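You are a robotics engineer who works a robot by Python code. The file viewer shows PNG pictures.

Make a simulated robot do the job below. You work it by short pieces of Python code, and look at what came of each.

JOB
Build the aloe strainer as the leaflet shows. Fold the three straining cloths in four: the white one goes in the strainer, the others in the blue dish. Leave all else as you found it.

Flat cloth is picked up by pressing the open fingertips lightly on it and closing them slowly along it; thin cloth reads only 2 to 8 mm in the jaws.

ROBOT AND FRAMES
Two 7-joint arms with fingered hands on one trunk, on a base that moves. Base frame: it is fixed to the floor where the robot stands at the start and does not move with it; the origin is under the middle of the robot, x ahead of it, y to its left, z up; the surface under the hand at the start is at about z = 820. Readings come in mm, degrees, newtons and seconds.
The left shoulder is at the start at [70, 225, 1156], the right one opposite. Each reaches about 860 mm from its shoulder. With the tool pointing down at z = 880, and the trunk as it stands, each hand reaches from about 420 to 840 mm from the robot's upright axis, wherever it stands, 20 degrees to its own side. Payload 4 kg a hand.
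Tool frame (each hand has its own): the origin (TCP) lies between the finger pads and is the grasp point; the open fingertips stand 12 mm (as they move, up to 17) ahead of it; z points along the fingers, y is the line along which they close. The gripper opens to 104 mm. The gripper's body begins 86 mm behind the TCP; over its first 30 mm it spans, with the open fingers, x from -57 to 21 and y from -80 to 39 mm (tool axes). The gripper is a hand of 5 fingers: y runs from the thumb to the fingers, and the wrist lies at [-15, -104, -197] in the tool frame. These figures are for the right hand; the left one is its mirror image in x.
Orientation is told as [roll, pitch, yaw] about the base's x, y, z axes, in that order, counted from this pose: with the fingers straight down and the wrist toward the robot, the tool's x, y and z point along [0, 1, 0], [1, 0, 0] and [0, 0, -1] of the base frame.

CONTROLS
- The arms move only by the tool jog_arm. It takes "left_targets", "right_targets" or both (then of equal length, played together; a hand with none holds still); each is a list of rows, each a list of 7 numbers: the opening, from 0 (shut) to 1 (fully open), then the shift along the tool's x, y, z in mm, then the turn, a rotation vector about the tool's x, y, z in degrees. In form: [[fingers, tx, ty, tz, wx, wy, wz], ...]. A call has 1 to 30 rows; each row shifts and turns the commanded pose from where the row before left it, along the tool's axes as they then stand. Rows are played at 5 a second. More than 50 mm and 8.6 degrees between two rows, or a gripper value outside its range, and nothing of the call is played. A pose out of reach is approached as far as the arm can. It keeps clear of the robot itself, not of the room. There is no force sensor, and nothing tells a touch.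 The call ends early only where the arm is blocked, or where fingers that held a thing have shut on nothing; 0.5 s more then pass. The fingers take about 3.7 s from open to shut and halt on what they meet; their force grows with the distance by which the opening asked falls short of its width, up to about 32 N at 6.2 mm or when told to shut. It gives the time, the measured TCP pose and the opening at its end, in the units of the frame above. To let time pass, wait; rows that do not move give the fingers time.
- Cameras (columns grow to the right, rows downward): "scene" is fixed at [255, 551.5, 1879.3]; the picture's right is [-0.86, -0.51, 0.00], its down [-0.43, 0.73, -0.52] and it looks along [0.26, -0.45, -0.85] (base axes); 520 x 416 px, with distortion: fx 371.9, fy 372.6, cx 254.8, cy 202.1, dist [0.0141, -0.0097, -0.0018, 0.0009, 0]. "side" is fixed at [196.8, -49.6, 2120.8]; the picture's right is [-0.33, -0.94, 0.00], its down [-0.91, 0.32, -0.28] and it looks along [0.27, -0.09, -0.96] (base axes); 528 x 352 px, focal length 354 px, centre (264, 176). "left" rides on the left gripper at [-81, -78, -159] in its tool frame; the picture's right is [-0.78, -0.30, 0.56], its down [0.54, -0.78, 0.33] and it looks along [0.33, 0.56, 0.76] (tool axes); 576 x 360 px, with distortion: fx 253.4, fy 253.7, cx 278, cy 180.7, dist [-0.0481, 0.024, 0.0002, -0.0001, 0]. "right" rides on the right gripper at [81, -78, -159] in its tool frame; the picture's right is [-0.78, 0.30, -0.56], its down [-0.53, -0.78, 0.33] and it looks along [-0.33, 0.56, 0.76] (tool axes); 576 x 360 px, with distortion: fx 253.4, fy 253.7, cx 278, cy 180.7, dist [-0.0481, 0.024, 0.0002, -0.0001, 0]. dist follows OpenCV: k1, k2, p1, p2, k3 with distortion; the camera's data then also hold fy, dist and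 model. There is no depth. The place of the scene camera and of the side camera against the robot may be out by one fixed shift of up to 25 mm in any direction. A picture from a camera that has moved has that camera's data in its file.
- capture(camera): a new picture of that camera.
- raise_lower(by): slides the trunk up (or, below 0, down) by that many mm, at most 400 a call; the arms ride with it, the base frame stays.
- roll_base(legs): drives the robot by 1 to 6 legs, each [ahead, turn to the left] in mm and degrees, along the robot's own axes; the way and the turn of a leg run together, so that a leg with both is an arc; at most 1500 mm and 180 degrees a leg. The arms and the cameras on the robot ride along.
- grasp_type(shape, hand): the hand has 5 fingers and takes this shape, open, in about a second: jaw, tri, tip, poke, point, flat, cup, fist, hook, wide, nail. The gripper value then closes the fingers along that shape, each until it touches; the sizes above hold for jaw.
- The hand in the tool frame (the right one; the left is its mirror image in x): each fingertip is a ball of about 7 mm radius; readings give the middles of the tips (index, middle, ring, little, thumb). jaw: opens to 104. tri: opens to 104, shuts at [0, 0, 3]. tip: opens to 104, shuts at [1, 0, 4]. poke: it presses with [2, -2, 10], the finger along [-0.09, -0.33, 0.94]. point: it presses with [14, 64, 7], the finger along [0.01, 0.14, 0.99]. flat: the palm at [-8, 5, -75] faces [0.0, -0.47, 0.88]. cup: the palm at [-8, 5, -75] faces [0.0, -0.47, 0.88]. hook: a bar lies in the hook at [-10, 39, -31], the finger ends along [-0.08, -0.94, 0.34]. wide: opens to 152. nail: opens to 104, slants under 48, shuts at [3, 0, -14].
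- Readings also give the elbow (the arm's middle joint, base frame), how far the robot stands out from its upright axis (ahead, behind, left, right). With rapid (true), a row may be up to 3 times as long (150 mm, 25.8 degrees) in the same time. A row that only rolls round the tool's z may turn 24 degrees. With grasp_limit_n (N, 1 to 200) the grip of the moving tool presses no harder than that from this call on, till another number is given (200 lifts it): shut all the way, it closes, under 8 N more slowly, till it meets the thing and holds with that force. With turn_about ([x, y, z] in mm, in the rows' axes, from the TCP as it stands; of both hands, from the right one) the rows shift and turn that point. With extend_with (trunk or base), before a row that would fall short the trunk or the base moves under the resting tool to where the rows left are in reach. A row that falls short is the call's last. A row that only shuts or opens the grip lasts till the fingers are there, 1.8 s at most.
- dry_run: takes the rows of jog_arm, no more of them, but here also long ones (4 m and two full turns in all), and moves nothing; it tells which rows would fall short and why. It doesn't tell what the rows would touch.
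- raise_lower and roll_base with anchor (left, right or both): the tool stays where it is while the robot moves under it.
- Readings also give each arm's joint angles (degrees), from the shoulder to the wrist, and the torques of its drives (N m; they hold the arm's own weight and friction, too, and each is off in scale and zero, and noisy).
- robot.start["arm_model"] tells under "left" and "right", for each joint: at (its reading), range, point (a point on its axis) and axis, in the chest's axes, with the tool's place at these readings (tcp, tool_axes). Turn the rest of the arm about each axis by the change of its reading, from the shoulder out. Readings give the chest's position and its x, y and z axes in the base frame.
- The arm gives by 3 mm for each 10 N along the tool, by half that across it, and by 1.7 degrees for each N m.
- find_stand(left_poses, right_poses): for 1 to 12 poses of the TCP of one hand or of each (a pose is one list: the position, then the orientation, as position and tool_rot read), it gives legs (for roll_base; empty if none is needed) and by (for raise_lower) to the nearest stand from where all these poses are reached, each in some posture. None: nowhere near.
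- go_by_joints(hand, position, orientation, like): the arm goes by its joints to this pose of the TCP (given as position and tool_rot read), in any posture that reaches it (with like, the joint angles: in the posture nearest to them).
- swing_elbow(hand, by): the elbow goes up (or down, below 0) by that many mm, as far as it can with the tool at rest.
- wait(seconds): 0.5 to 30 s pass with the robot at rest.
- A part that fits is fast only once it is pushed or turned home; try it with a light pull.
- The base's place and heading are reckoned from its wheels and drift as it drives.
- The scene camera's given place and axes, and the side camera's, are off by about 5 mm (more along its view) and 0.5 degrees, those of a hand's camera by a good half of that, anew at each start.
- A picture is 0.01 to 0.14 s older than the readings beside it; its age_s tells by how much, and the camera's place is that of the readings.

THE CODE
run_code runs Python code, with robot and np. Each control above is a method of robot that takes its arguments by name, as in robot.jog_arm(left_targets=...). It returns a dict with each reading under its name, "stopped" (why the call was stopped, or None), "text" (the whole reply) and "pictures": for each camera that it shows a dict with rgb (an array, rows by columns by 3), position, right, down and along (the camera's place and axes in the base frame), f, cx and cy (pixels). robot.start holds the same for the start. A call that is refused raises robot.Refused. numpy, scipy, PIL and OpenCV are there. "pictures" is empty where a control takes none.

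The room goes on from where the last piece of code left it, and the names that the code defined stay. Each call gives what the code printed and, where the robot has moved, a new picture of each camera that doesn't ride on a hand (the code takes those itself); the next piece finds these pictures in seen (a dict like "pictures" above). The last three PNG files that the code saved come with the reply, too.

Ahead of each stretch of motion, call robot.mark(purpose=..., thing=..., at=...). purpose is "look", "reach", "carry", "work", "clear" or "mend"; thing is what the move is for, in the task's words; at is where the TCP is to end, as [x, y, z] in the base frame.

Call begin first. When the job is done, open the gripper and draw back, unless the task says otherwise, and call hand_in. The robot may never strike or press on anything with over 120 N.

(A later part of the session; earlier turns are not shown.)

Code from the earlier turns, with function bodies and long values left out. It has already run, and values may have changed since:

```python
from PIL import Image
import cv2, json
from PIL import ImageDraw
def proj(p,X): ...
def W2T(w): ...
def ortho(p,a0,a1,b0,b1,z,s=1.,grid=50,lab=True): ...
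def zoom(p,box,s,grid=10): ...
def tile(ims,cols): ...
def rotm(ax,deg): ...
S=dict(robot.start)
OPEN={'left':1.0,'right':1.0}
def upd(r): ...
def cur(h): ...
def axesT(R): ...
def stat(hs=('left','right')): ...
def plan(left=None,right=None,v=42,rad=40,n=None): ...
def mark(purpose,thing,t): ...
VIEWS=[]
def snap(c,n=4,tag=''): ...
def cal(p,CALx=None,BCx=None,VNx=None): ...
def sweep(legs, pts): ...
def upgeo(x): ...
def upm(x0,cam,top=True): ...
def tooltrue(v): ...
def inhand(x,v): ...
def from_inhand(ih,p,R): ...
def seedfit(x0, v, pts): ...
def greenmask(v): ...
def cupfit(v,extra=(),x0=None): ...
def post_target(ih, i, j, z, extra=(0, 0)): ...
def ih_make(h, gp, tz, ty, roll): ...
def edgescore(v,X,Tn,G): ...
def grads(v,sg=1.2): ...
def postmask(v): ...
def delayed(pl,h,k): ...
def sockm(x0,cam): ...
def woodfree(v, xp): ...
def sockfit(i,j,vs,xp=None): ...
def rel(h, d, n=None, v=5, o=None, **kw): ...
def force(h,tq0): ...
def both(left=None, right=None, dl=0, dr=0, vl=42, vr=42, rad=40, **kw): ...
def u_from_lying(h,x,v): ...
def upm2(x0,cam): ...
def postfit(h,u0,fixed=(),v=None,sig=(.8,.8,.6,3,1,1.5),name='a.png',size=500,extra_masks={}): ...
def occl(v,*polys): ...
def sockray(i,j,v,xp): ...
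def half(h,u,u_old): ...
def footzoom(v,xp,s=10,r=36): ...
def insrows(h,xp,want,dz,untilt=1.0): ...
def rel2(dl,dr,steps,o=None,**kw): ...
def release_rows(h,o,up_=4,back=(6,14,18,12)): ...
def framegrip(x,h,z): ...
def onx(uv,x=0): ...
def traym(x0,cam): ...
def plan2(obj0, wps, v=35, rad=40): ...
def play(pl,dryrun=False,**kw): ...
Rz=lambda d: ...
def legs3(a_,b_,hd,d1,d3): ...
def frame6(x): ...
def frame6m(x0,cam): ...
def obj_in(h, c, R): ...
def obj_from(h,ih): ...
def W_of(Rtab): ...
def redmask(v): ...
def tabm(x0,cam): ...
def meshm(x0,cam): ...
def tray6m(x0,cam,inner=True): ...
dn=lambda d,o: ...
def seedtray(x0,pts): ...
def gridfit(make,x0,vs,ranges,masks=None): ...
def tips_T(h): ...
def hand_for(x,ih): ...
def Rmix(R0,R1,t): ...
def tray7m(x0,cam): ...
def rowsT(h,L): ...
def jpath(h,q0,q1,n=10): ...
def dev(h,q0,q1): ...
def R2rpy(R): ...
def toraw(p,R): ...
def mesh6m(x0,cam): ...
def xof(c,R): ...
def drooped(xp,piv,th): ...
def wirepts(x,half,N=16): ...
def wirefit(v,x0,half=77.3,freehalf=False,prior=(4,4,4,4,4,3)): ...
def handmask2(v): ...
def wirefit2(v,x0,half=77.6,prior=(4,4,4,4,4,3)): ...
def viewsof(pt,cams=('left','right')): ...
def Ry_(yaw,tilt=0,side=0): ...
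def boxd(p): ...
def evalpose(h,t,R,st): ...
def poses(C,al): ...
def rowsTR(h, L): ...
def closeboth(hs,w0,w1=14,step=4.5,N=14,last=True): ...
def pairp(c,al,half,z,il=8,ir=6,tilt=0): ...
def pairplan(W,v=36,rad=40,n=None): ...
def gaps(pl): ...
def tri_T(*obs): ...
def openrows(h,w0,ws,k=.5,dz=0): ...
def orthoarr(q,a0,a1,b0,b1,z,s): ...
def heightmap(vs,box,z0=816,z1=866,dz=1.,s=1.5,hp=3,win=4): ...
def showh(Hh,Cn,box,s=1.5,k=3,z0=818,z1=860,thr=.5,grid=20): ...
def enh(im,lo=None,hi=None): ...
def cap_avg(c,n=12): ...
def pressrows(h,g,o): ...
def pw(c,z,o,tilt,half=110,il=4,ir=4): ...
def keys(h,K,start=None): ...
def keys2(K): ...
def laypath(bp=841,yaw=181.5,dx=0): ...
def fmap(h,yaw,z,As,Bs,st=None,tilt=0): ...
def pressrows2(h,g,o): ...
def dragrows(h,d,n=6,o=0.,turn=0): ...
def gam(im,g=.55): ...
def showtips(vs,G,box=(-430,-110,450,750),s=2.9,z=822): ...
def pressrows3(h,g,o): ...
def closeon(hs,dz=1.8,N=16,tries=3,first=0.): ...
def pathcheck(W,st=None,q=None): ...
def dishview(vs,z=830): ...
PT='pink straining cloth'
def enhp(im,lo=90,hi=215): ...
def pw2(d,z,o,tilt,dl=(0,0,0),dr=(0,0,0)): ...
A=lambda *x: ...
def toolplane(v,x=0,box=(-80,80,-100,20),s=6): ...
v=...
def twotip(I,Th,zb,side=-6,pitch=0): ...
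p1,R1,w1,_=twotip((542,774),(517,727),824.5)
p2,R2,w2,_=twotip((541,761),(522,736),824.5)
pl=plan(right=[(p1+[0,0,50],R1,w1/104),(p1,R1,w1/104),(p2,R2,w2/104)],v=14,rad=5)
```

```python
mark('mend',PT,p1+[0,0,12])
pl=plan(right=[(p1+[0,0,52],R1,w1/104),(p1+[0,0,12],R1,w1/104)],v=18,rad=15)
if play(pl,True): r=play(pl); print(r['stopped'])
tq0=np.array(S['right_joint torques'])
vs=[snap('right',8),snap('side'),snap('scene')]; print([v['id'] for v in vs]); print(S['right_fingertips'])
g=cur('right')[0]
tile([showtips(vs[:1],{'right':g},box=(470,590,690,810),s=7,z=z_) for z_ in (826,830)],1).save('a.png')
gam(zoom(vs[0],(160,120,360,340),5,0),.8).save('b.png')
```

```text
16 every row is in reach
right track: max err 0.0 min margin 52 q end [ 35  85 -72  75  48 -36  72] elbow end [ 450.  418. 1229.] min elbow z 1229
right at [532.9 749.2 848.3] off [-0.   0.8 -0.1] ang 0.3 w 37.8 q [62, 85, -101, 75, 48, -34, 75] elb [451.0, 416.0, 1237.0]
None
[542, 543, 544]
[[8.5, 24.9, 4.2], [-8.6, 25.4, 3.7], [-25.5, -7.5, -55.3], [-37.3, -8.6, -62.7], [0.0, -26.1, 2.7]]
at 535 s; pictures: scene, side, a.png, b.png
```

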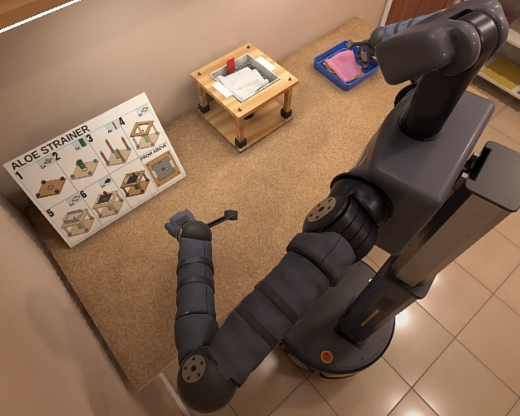

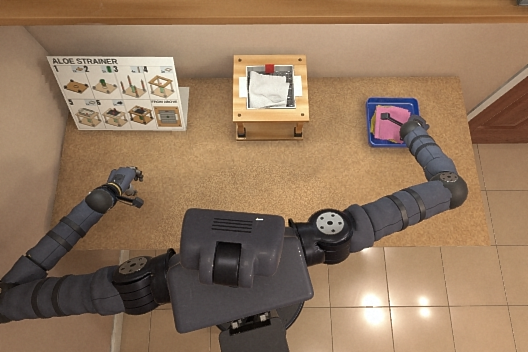

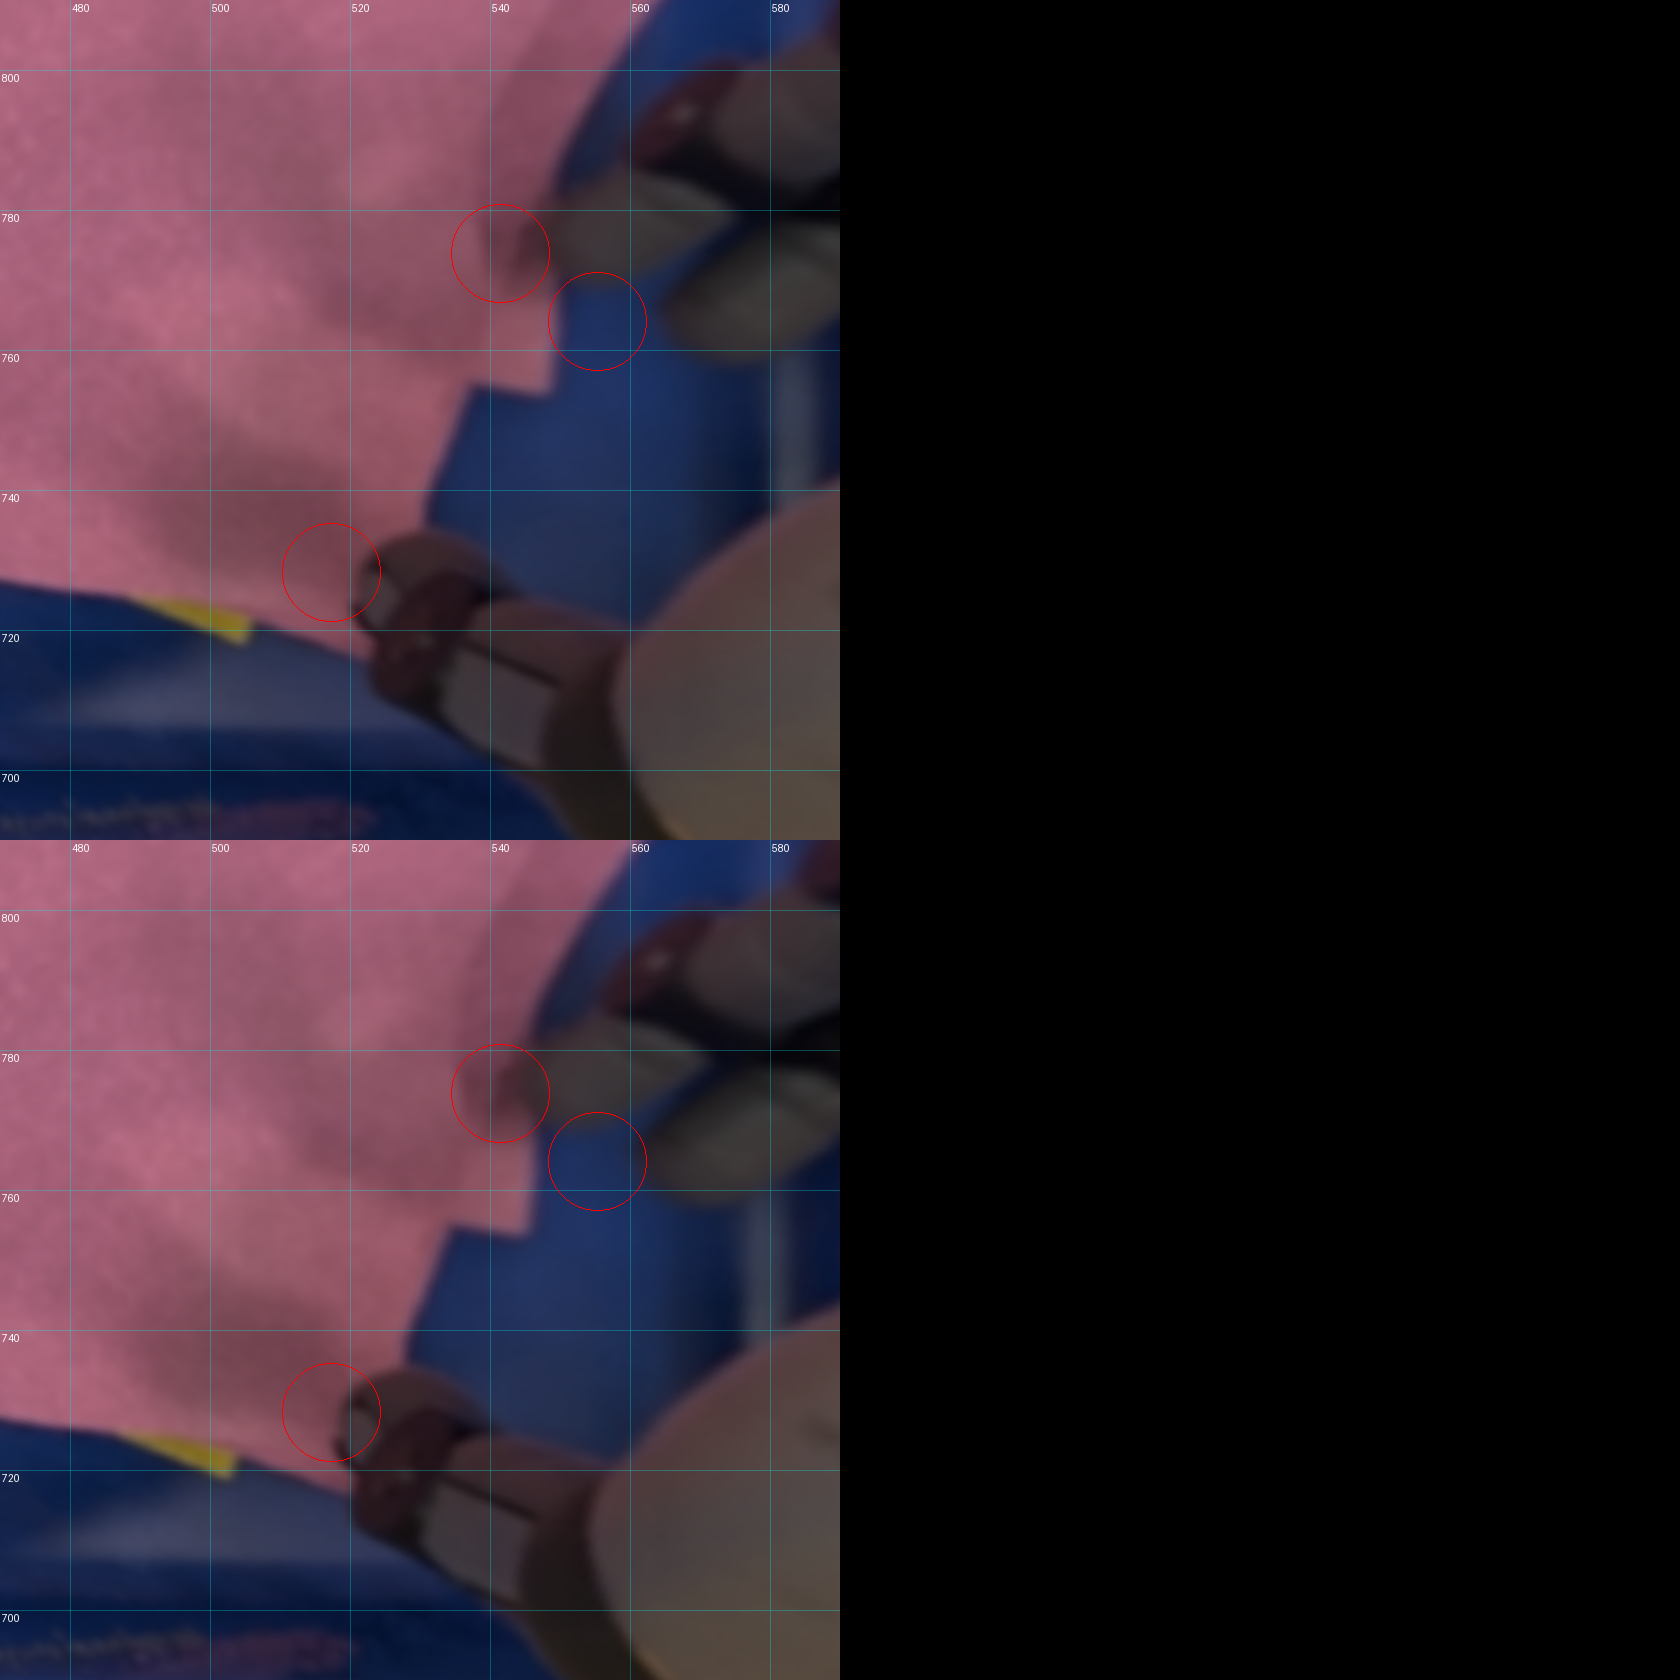

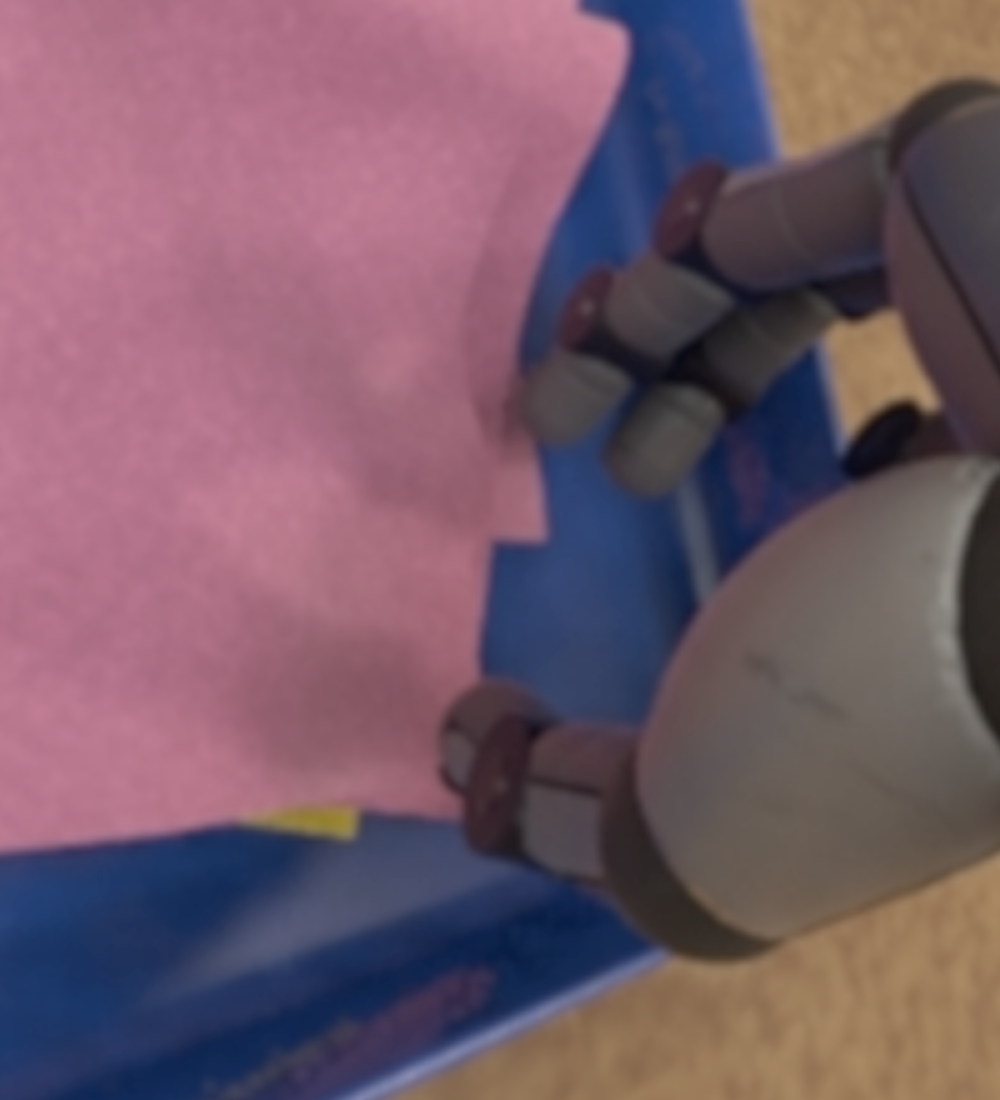

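```python
g=np.array([533.8,748.2,836.2]); mark('mend',PT,g)
r=upd(robot.jog_arm(right_targets=pressrows('right',g,OPEN['right']))); print(r['stopped']); stat(['right']); print('F',force('right',tq0)); print(S['right_fingertips'])
vs=[snap('right',8)]; print([v['id'] for v in vs])
g=cur('right')[0]
tile([showtips(vs[:1],{'right':g},box=(470,590,690,810),s=7,z=827),gam(zoom(vs[0],(160,120,360,340),4,0),.8)],2).save('a.png')
```

```text
None
right T [533.9 747.5 837.4] xyz [[-0.792, 0.601, -0.108], [0.605, 0.797, 0.002], [0.087, -0.064, -0.994]] w 37.8 q [60, 84, -102, 74, 48, -33, 77] elb [449.0, 420.0, 1233.0]
t 536.5 chest [190.0, -2.2, 1262.8] base [190.3, -2.5, -5.8]
F [ 2.4  3.1 -1.8]
[[8.5, 24.9, 4.2], [-8.6, 25.4, 3.7], [-25.5, -7.5, -55.3], [-37.3, -8.6, -62.7], [0.2, -25.3, 2.8]]
[545]
at 536 s; pictures: scene, side
```

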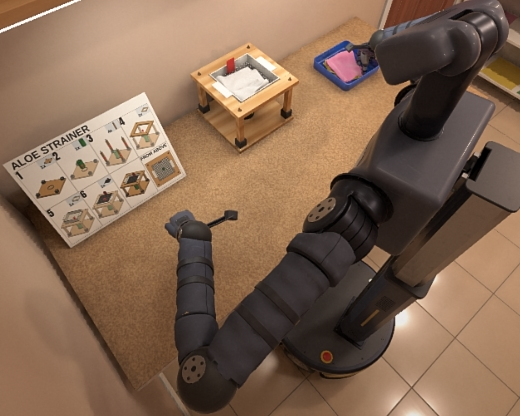

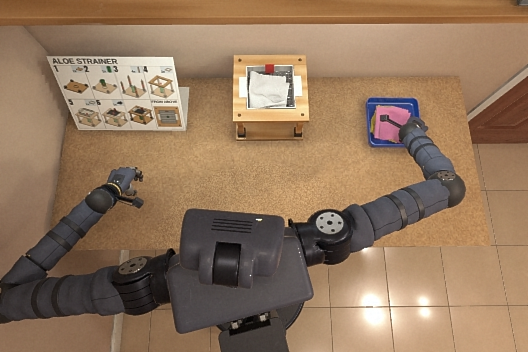

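```python
v=snap('right',8); g=cur('right')[0]
im1=showtips([v],{'right':g},box=(470,590,690,810),s=7,z=827).crop((0,0,840,840))
tile([im1,gam(zoom(v,(160,120,360,340),4,0),.8)],2).save('c.png')
print(force('right',tq0), np.array(S['right_joint torques'])-tq0)
```

```text
[ 2.4  3.1 -1.8] [-0.3 -0.1 -0.5  1.   0.3  0.  -0. ]
at 536 s; pictures: c.png
```

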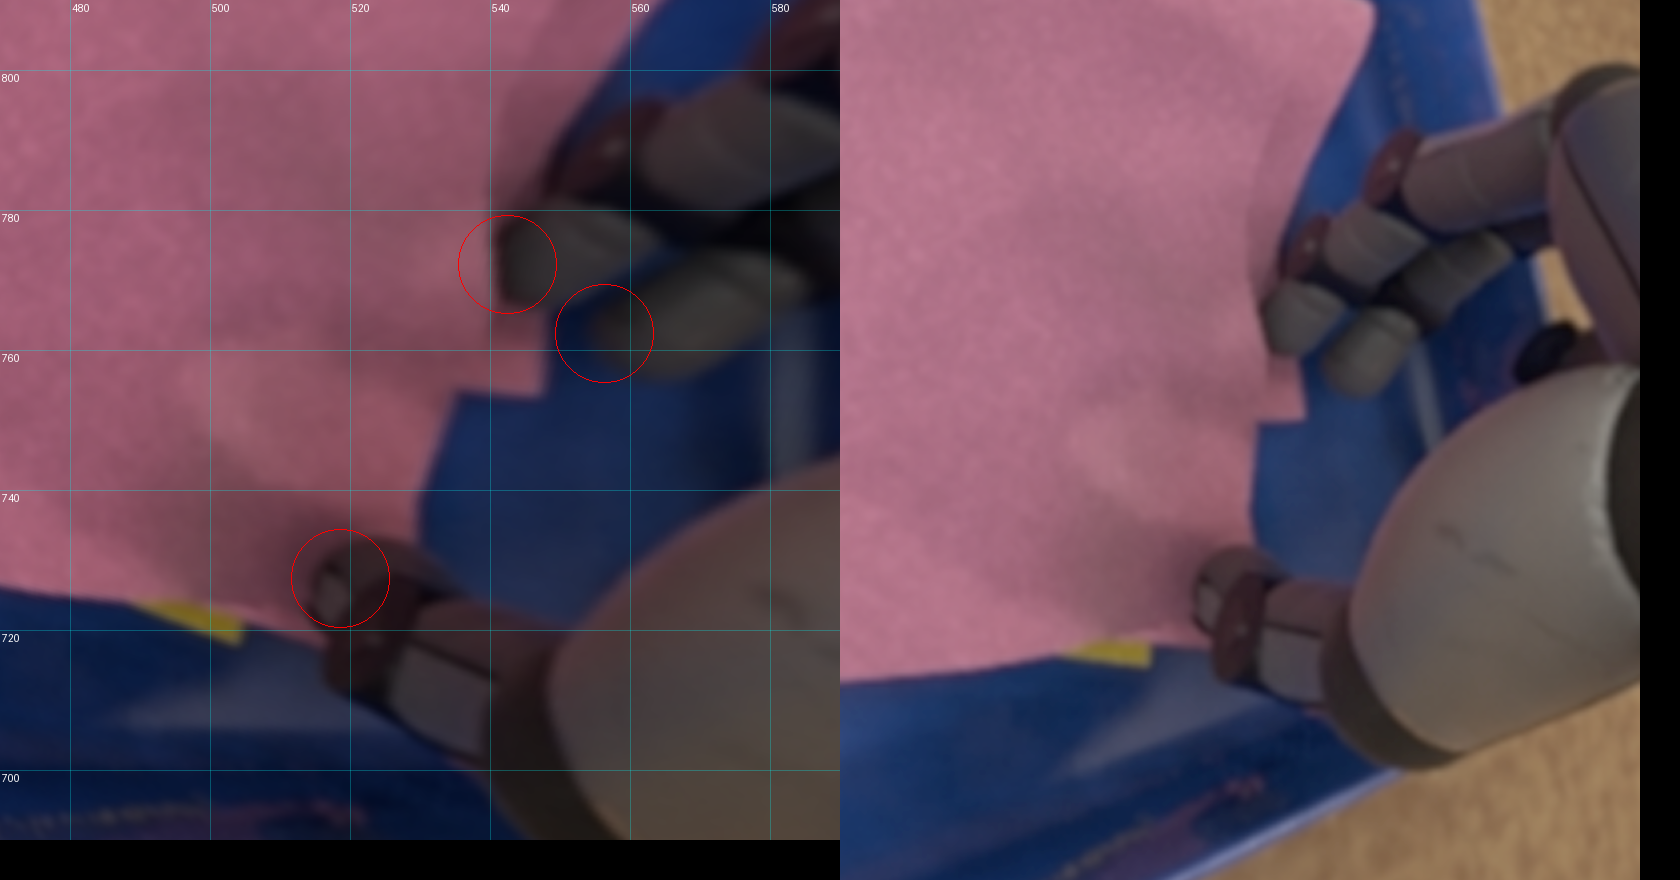

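```python
r=upd(robot.jog_arm(right_targets=rowsT('right',[(OPEN['right'],[0,0,-2.2])]))); print(r['stopped']); stat(['right']); print('F',force('right',tq0)); print(S['right_fingertips'])
def tipview(fn='c.png'):
    v=snap('right',8); g=cur('right')[0]; print(v['id'])
    im1=showtips([v],{'right':g},box=(470,590,690,810),s=7,z=827).crop((0,0,840,840))
    tile([im1,gam(zoom(v,(160,120,360,340),4,0),.8)],2).save(fn)
tipview()
```

```text
None
right T [533.4 748.  837.2] xyz [[-0.791, 0.603, -0.106], [0.606, 0.795, 0.002], [0.086, -0.063, -0.994]] w 37.8 q [60, 84, -102, 73, 48, -33, 77] elb [449.0, 421.0, 1233.0]
t 537.2 chest [189.8, -1.7, 1262.8] base [190.3, -2.5, -5.8]
F [1.  0.4 5. ]
[[8.5, 24.9, 4.2], [-8.6, 25.4, 3.7], [-25.5, -7.5, -55.3], [-37.3, -8.6, -62.7], [-1.5, -26.2, 3.4]]
547
at 537 s; pictures: scene, side, c.png
```

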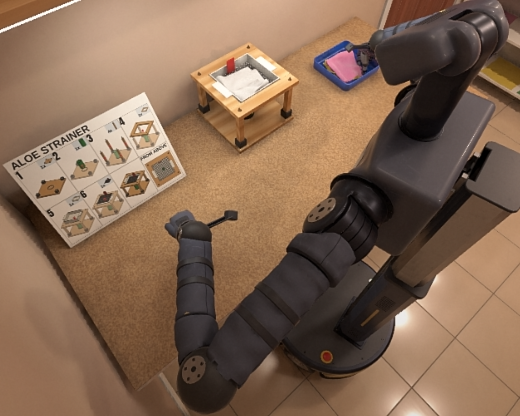

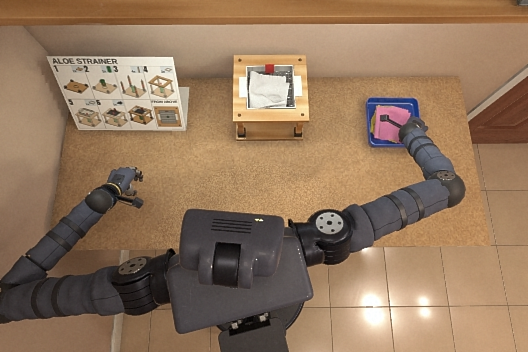

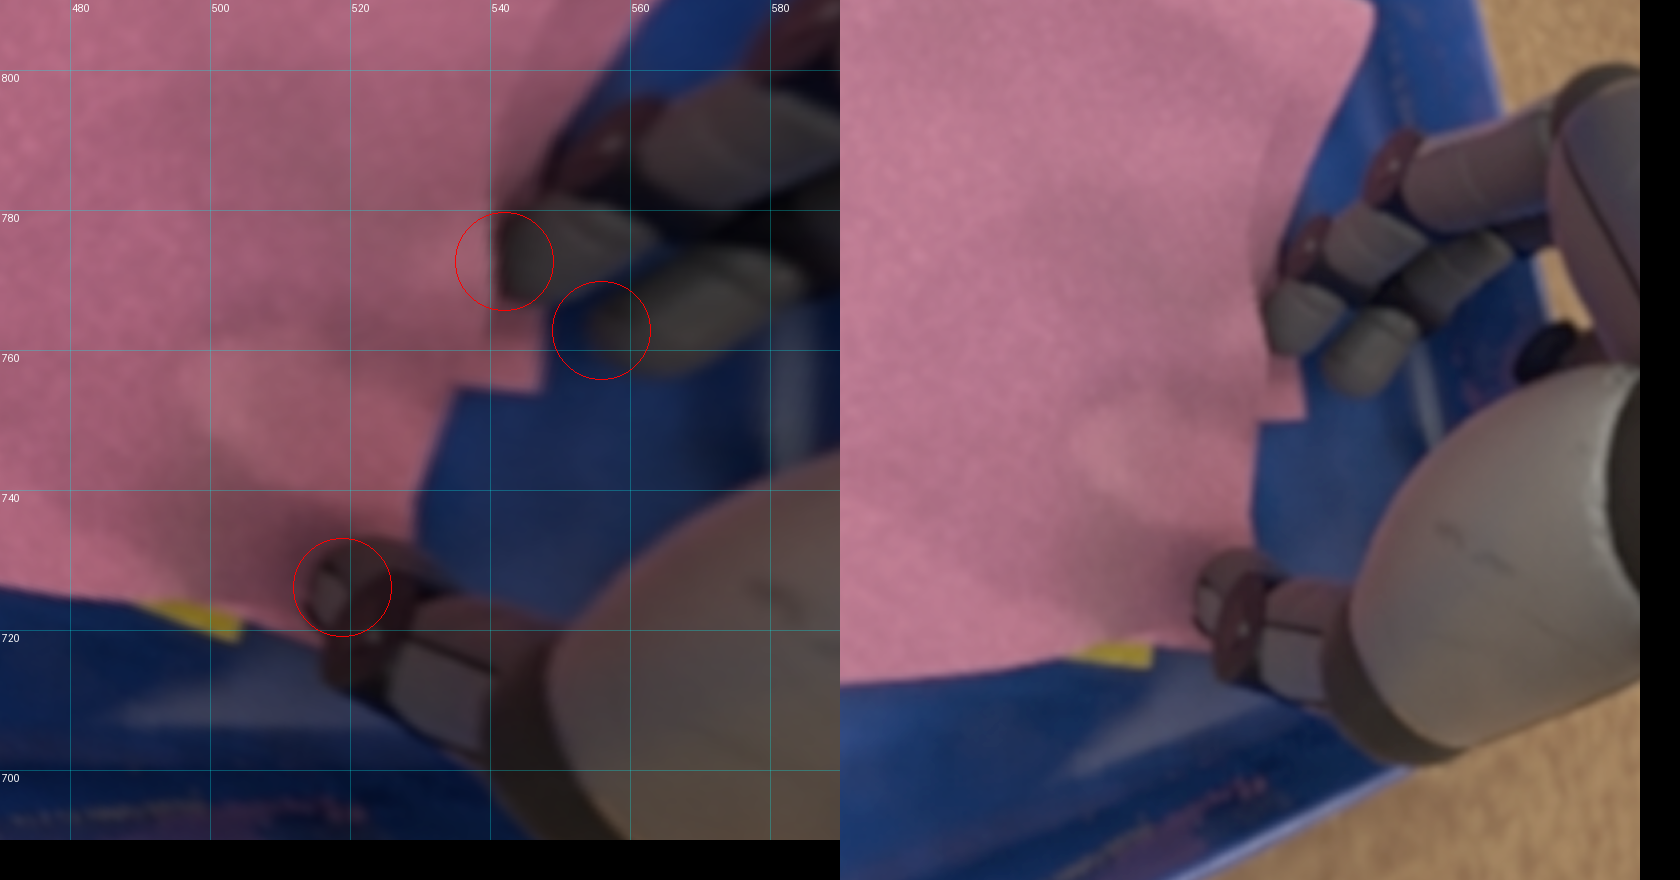

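```python
p,R=cur('right'); th=np.array([0,-26,9.])
Rn=R@rotm([1,0,0],1.6); print(axesT(Rn))
pn=p+W2T(R@th)-W2T(Rn@th)+[0,0,.3]
print(pn-p, W2T(Rn@np.array([8.5,25,4]))+pn-(W2T(R@np.array([8.5,25,4]))+p))
r=play({'right':keys('right',[(1,pn,Rn,OPEN['right'])])}); print(r['stopped'],'F',force('right',tq0)); print(S['right_fingertips'])
tipview()
```

```text
[[-0.791, 0.603, -0.106], [0.608, 0.793, -0.026], [0.069, -0.085, -0.994]]
[ 0.2  0.1 -0.4] [ 0.2  0.  -1.1]
right at [534.1 748.5 837.4] off [0.5 0.3 0.6] ang 0.2 w 36.7 q [61, 84, -102, 72, 52, -33, 72] elb [448.0, 423.0, 1232.0]
None F [1.2 0.5 3.9]
[[9.0, 25.3, 3.7], [-8.6, 25.4, 3.7], [-25.5, -7.5, -55.3], [-37.3, -8.6, -62.7], [0.1, -28.1, 4.5]]
548
at 538 s; pictures: scene, side, c.png
```

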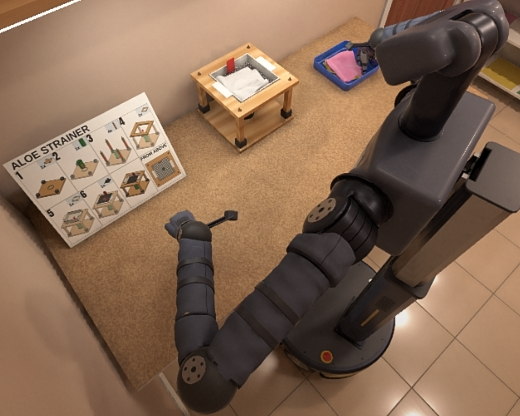

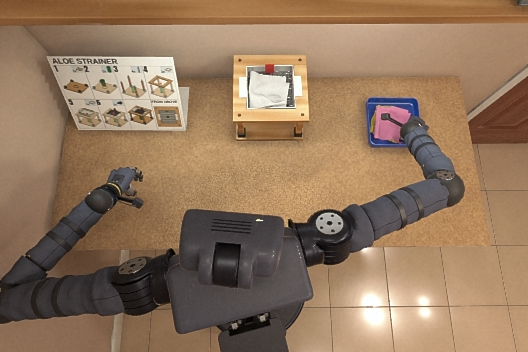

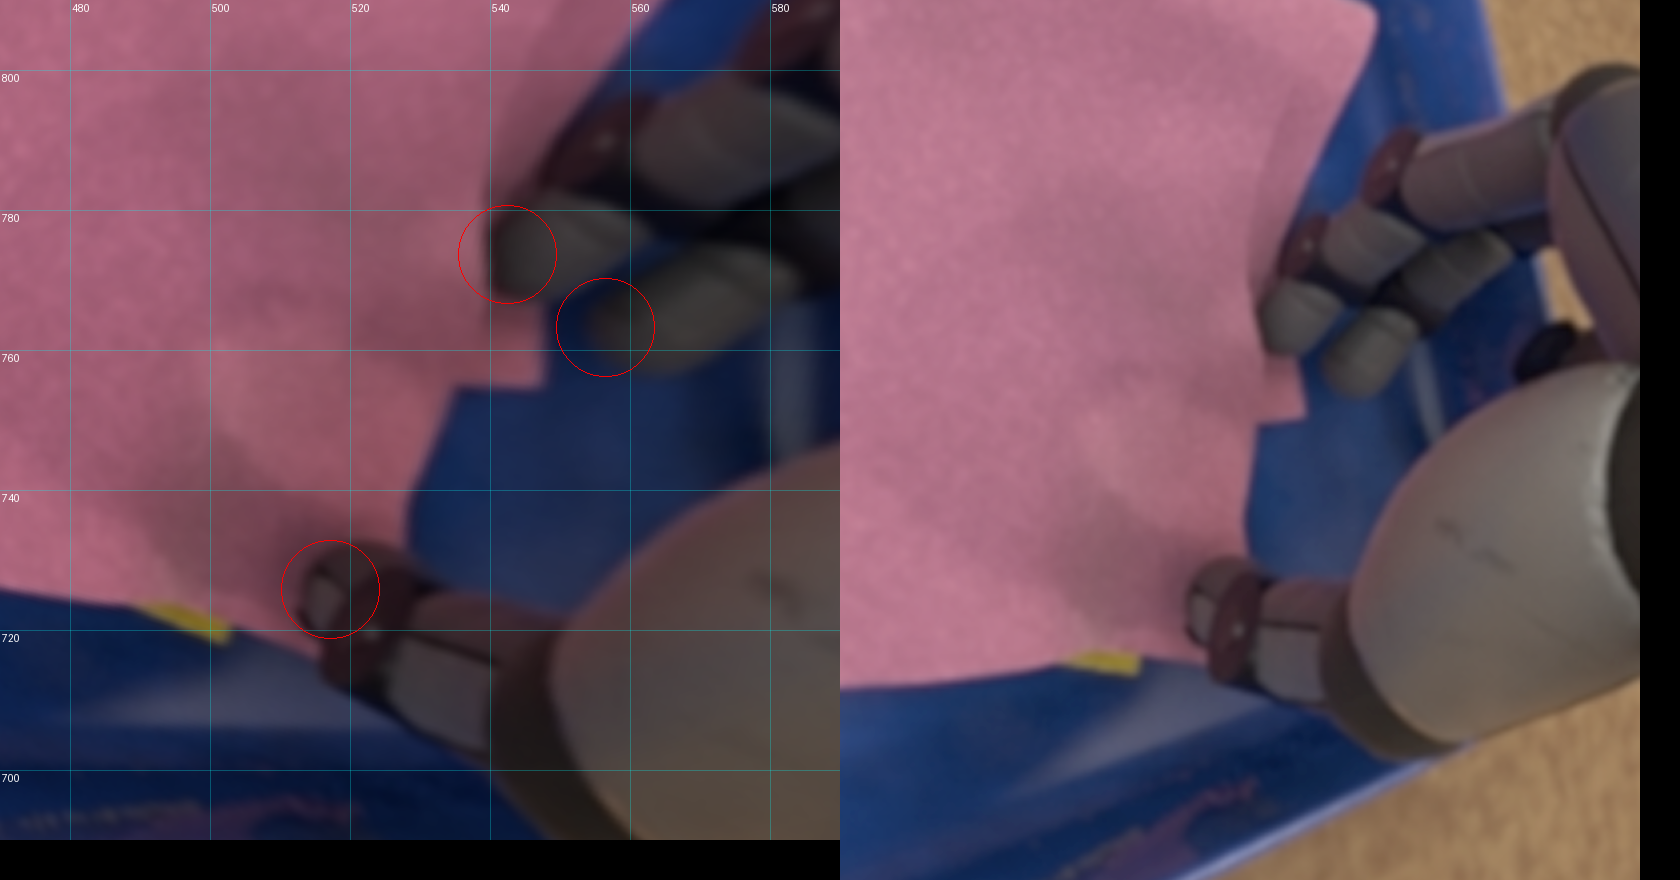

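```python
I0,T0=A(542.4,773.6),A(517.3,726.3); I1,T1=A(540.8,756.3),A(520.3,732)
poses=[twotip(I0+(I1-I0)*t,T0+(T1-T0)*t,824.5,-6,-1.6) for t in np.linspace(0,1,7)]
for q in poses: print(q[0],round(q[2],1),round(q[3],1))
K=[(1,q[0],q[1],q[2]/104) for q in poses[1:]]
rows,ps=keys('right',K,start=(poses[0][0],poses[0][1]))
print(np.round(rows,2))
mark('mend',PT,poses[-1][0])
r=upd(robot.jog_arm(right_targets=rows[:3])); OPEN['right']=rows[2][0]; print(r['stopped']); stat(['right']); print('F',force('right',tq0)); print(S['right_fingertips'])
tipview()
```

```text
[533.3 747.9 837.1] 37.5 52.7
[533.4 746.8 837.1] 33.7 50.7
[533.4 745.7 837. ] 30.0 48.4
[533.4 744.6 837. ] 26.2 45.7
[533.4 743.5 836.9] 22.5 42.5
[533.3 742.3 836.9] 18.9 38.6
[533.2 741.1 836.8] 15.3 34.0
[[ 0.3 -0.7 -0.8  0.1  0.2  0.1  2. ]
 [ 0.3 -0.7 -0.8  0.1  0.2  0.1  2.3]
 [ 0.2 -0.7 -0.8  0.1  0.3  0.1  2.7]
 [ 0.2 -0.8 -0.8  0.2  0.3  0.1  3.2]
 [ 0.2 -0.8 -0.8  0.2  0.4  0.1  3.8]
 [ 0.1 -0.8 -0.8  0.2  0.5  0.1  4.6]]
None
right T [534.2 745.5 835.7] xyz [[-0.713, 0.693, -0.108], [0.698, 0.716, -0.023], [0.062, -0.092, -0.994]] w 18.4 q [60, 83, -101, 72, 50, -38, 80] elb [447.0, 427.0, 1229.0]
t 539.2 chest [190.2, -1.9, 1262.8] base [190.3, -2.5, -5.8]
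F [ 1.7  2.4 -0.1]
[[7.2, 11.5, 2.4], [-9.1, 13.9, 1.8], [-24.9, -6.9, -62.1], [-35.3, -8.5, -68.0], [0.9, -6.5, 0.0]]
549
at 540 s; pictures: scene, side, c.png
```

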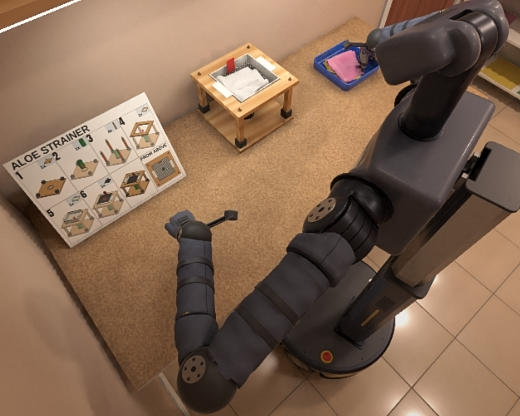

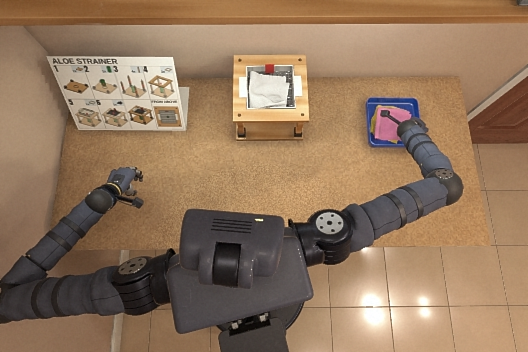

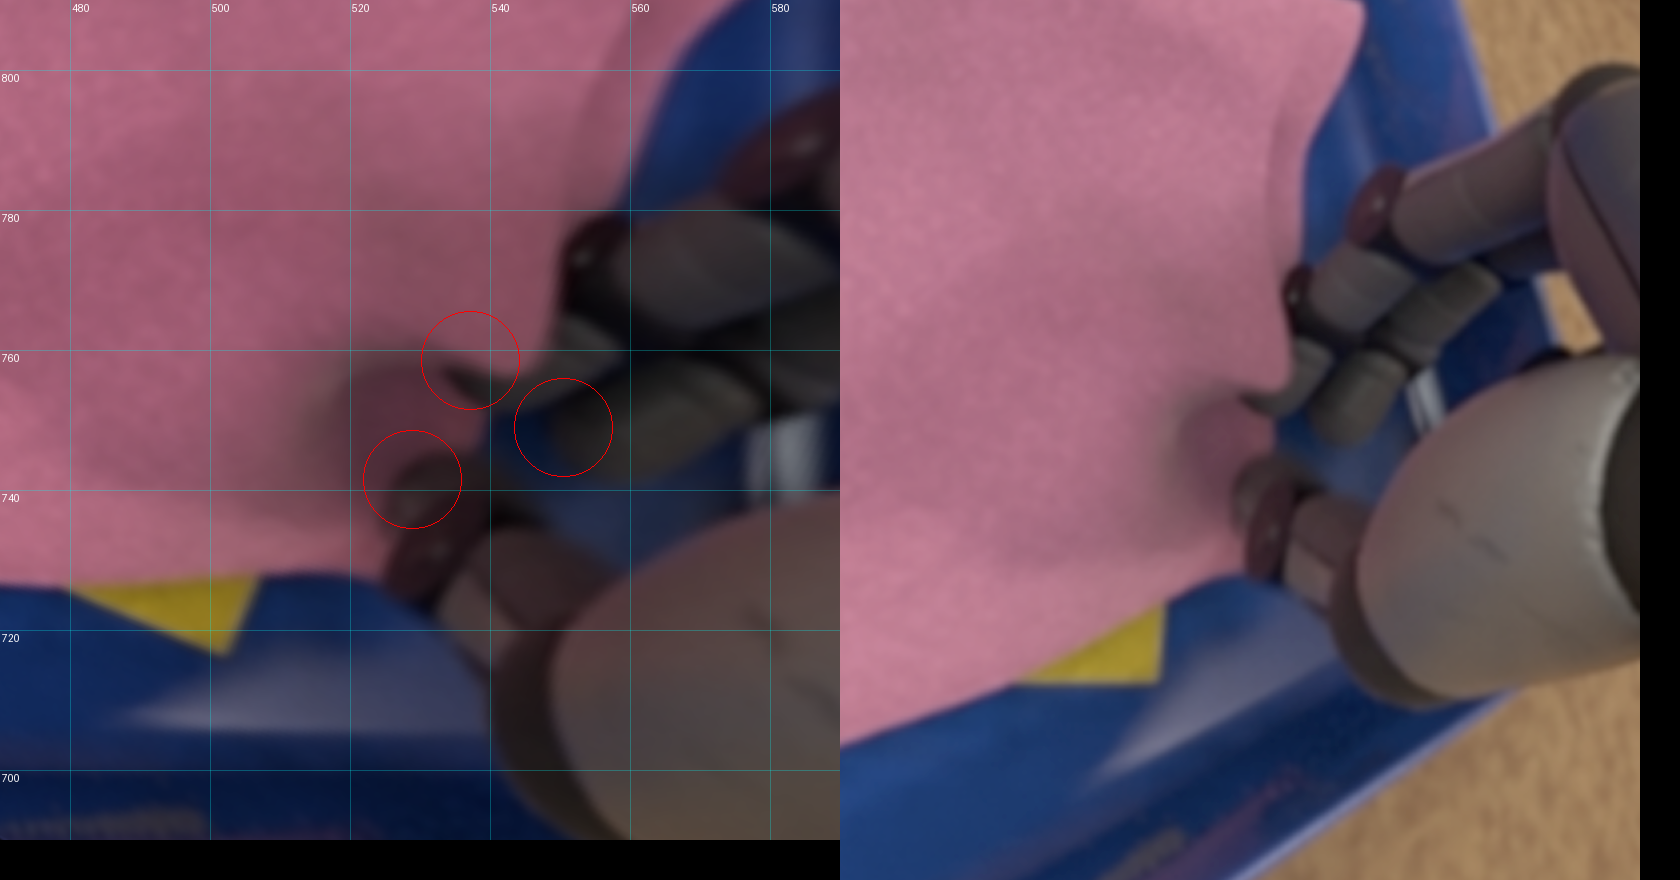

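```python
p=cur('right')[0]; mark('clear',PT,p+[5,0,45])
o=OPEN['right']
L=[(o,[0,0,3]),(o,[1,0,3]),(34/104,[2,1,2]),(42/104,[2,0,4]),(48/104,[0,0,13]),(52/104,[0,0,20])]
r=upd(robot.jog_arm(right_targets=rowsT('right',L))); OPEN['right']=52/104; print(r['stopped']); stat(['right'])
vs=[snap('right',8),snap('side'),snap('scene')]; print([v['id'] for v in vs]); dishview(vs,832)
tile([gam(ortho(cal(vs[0]),460,590,690,870,830,6,10),.8),gam(zoom(vs[0],(160,120,360,340),4.8,0),.8)],2).save('c.png')
```

```text
None
right T [539.5 745.7 878.5] xyz [[-0.713, 0.692, -0.11], [0.698, 0.715, -0.026], [0.06, -0.095, -0.994]] w 49.3 q [64, 87, -97, 77, 53, -43, 73] elb [454.0, 407.0, 1245.0]
t 541.2 chest [190.1, -2.5, 1262.8] base [190.3, -2.5, -5.8]
[550, 551, 552]
at 541 s; pictures: scene, side, b.png, c.png
```

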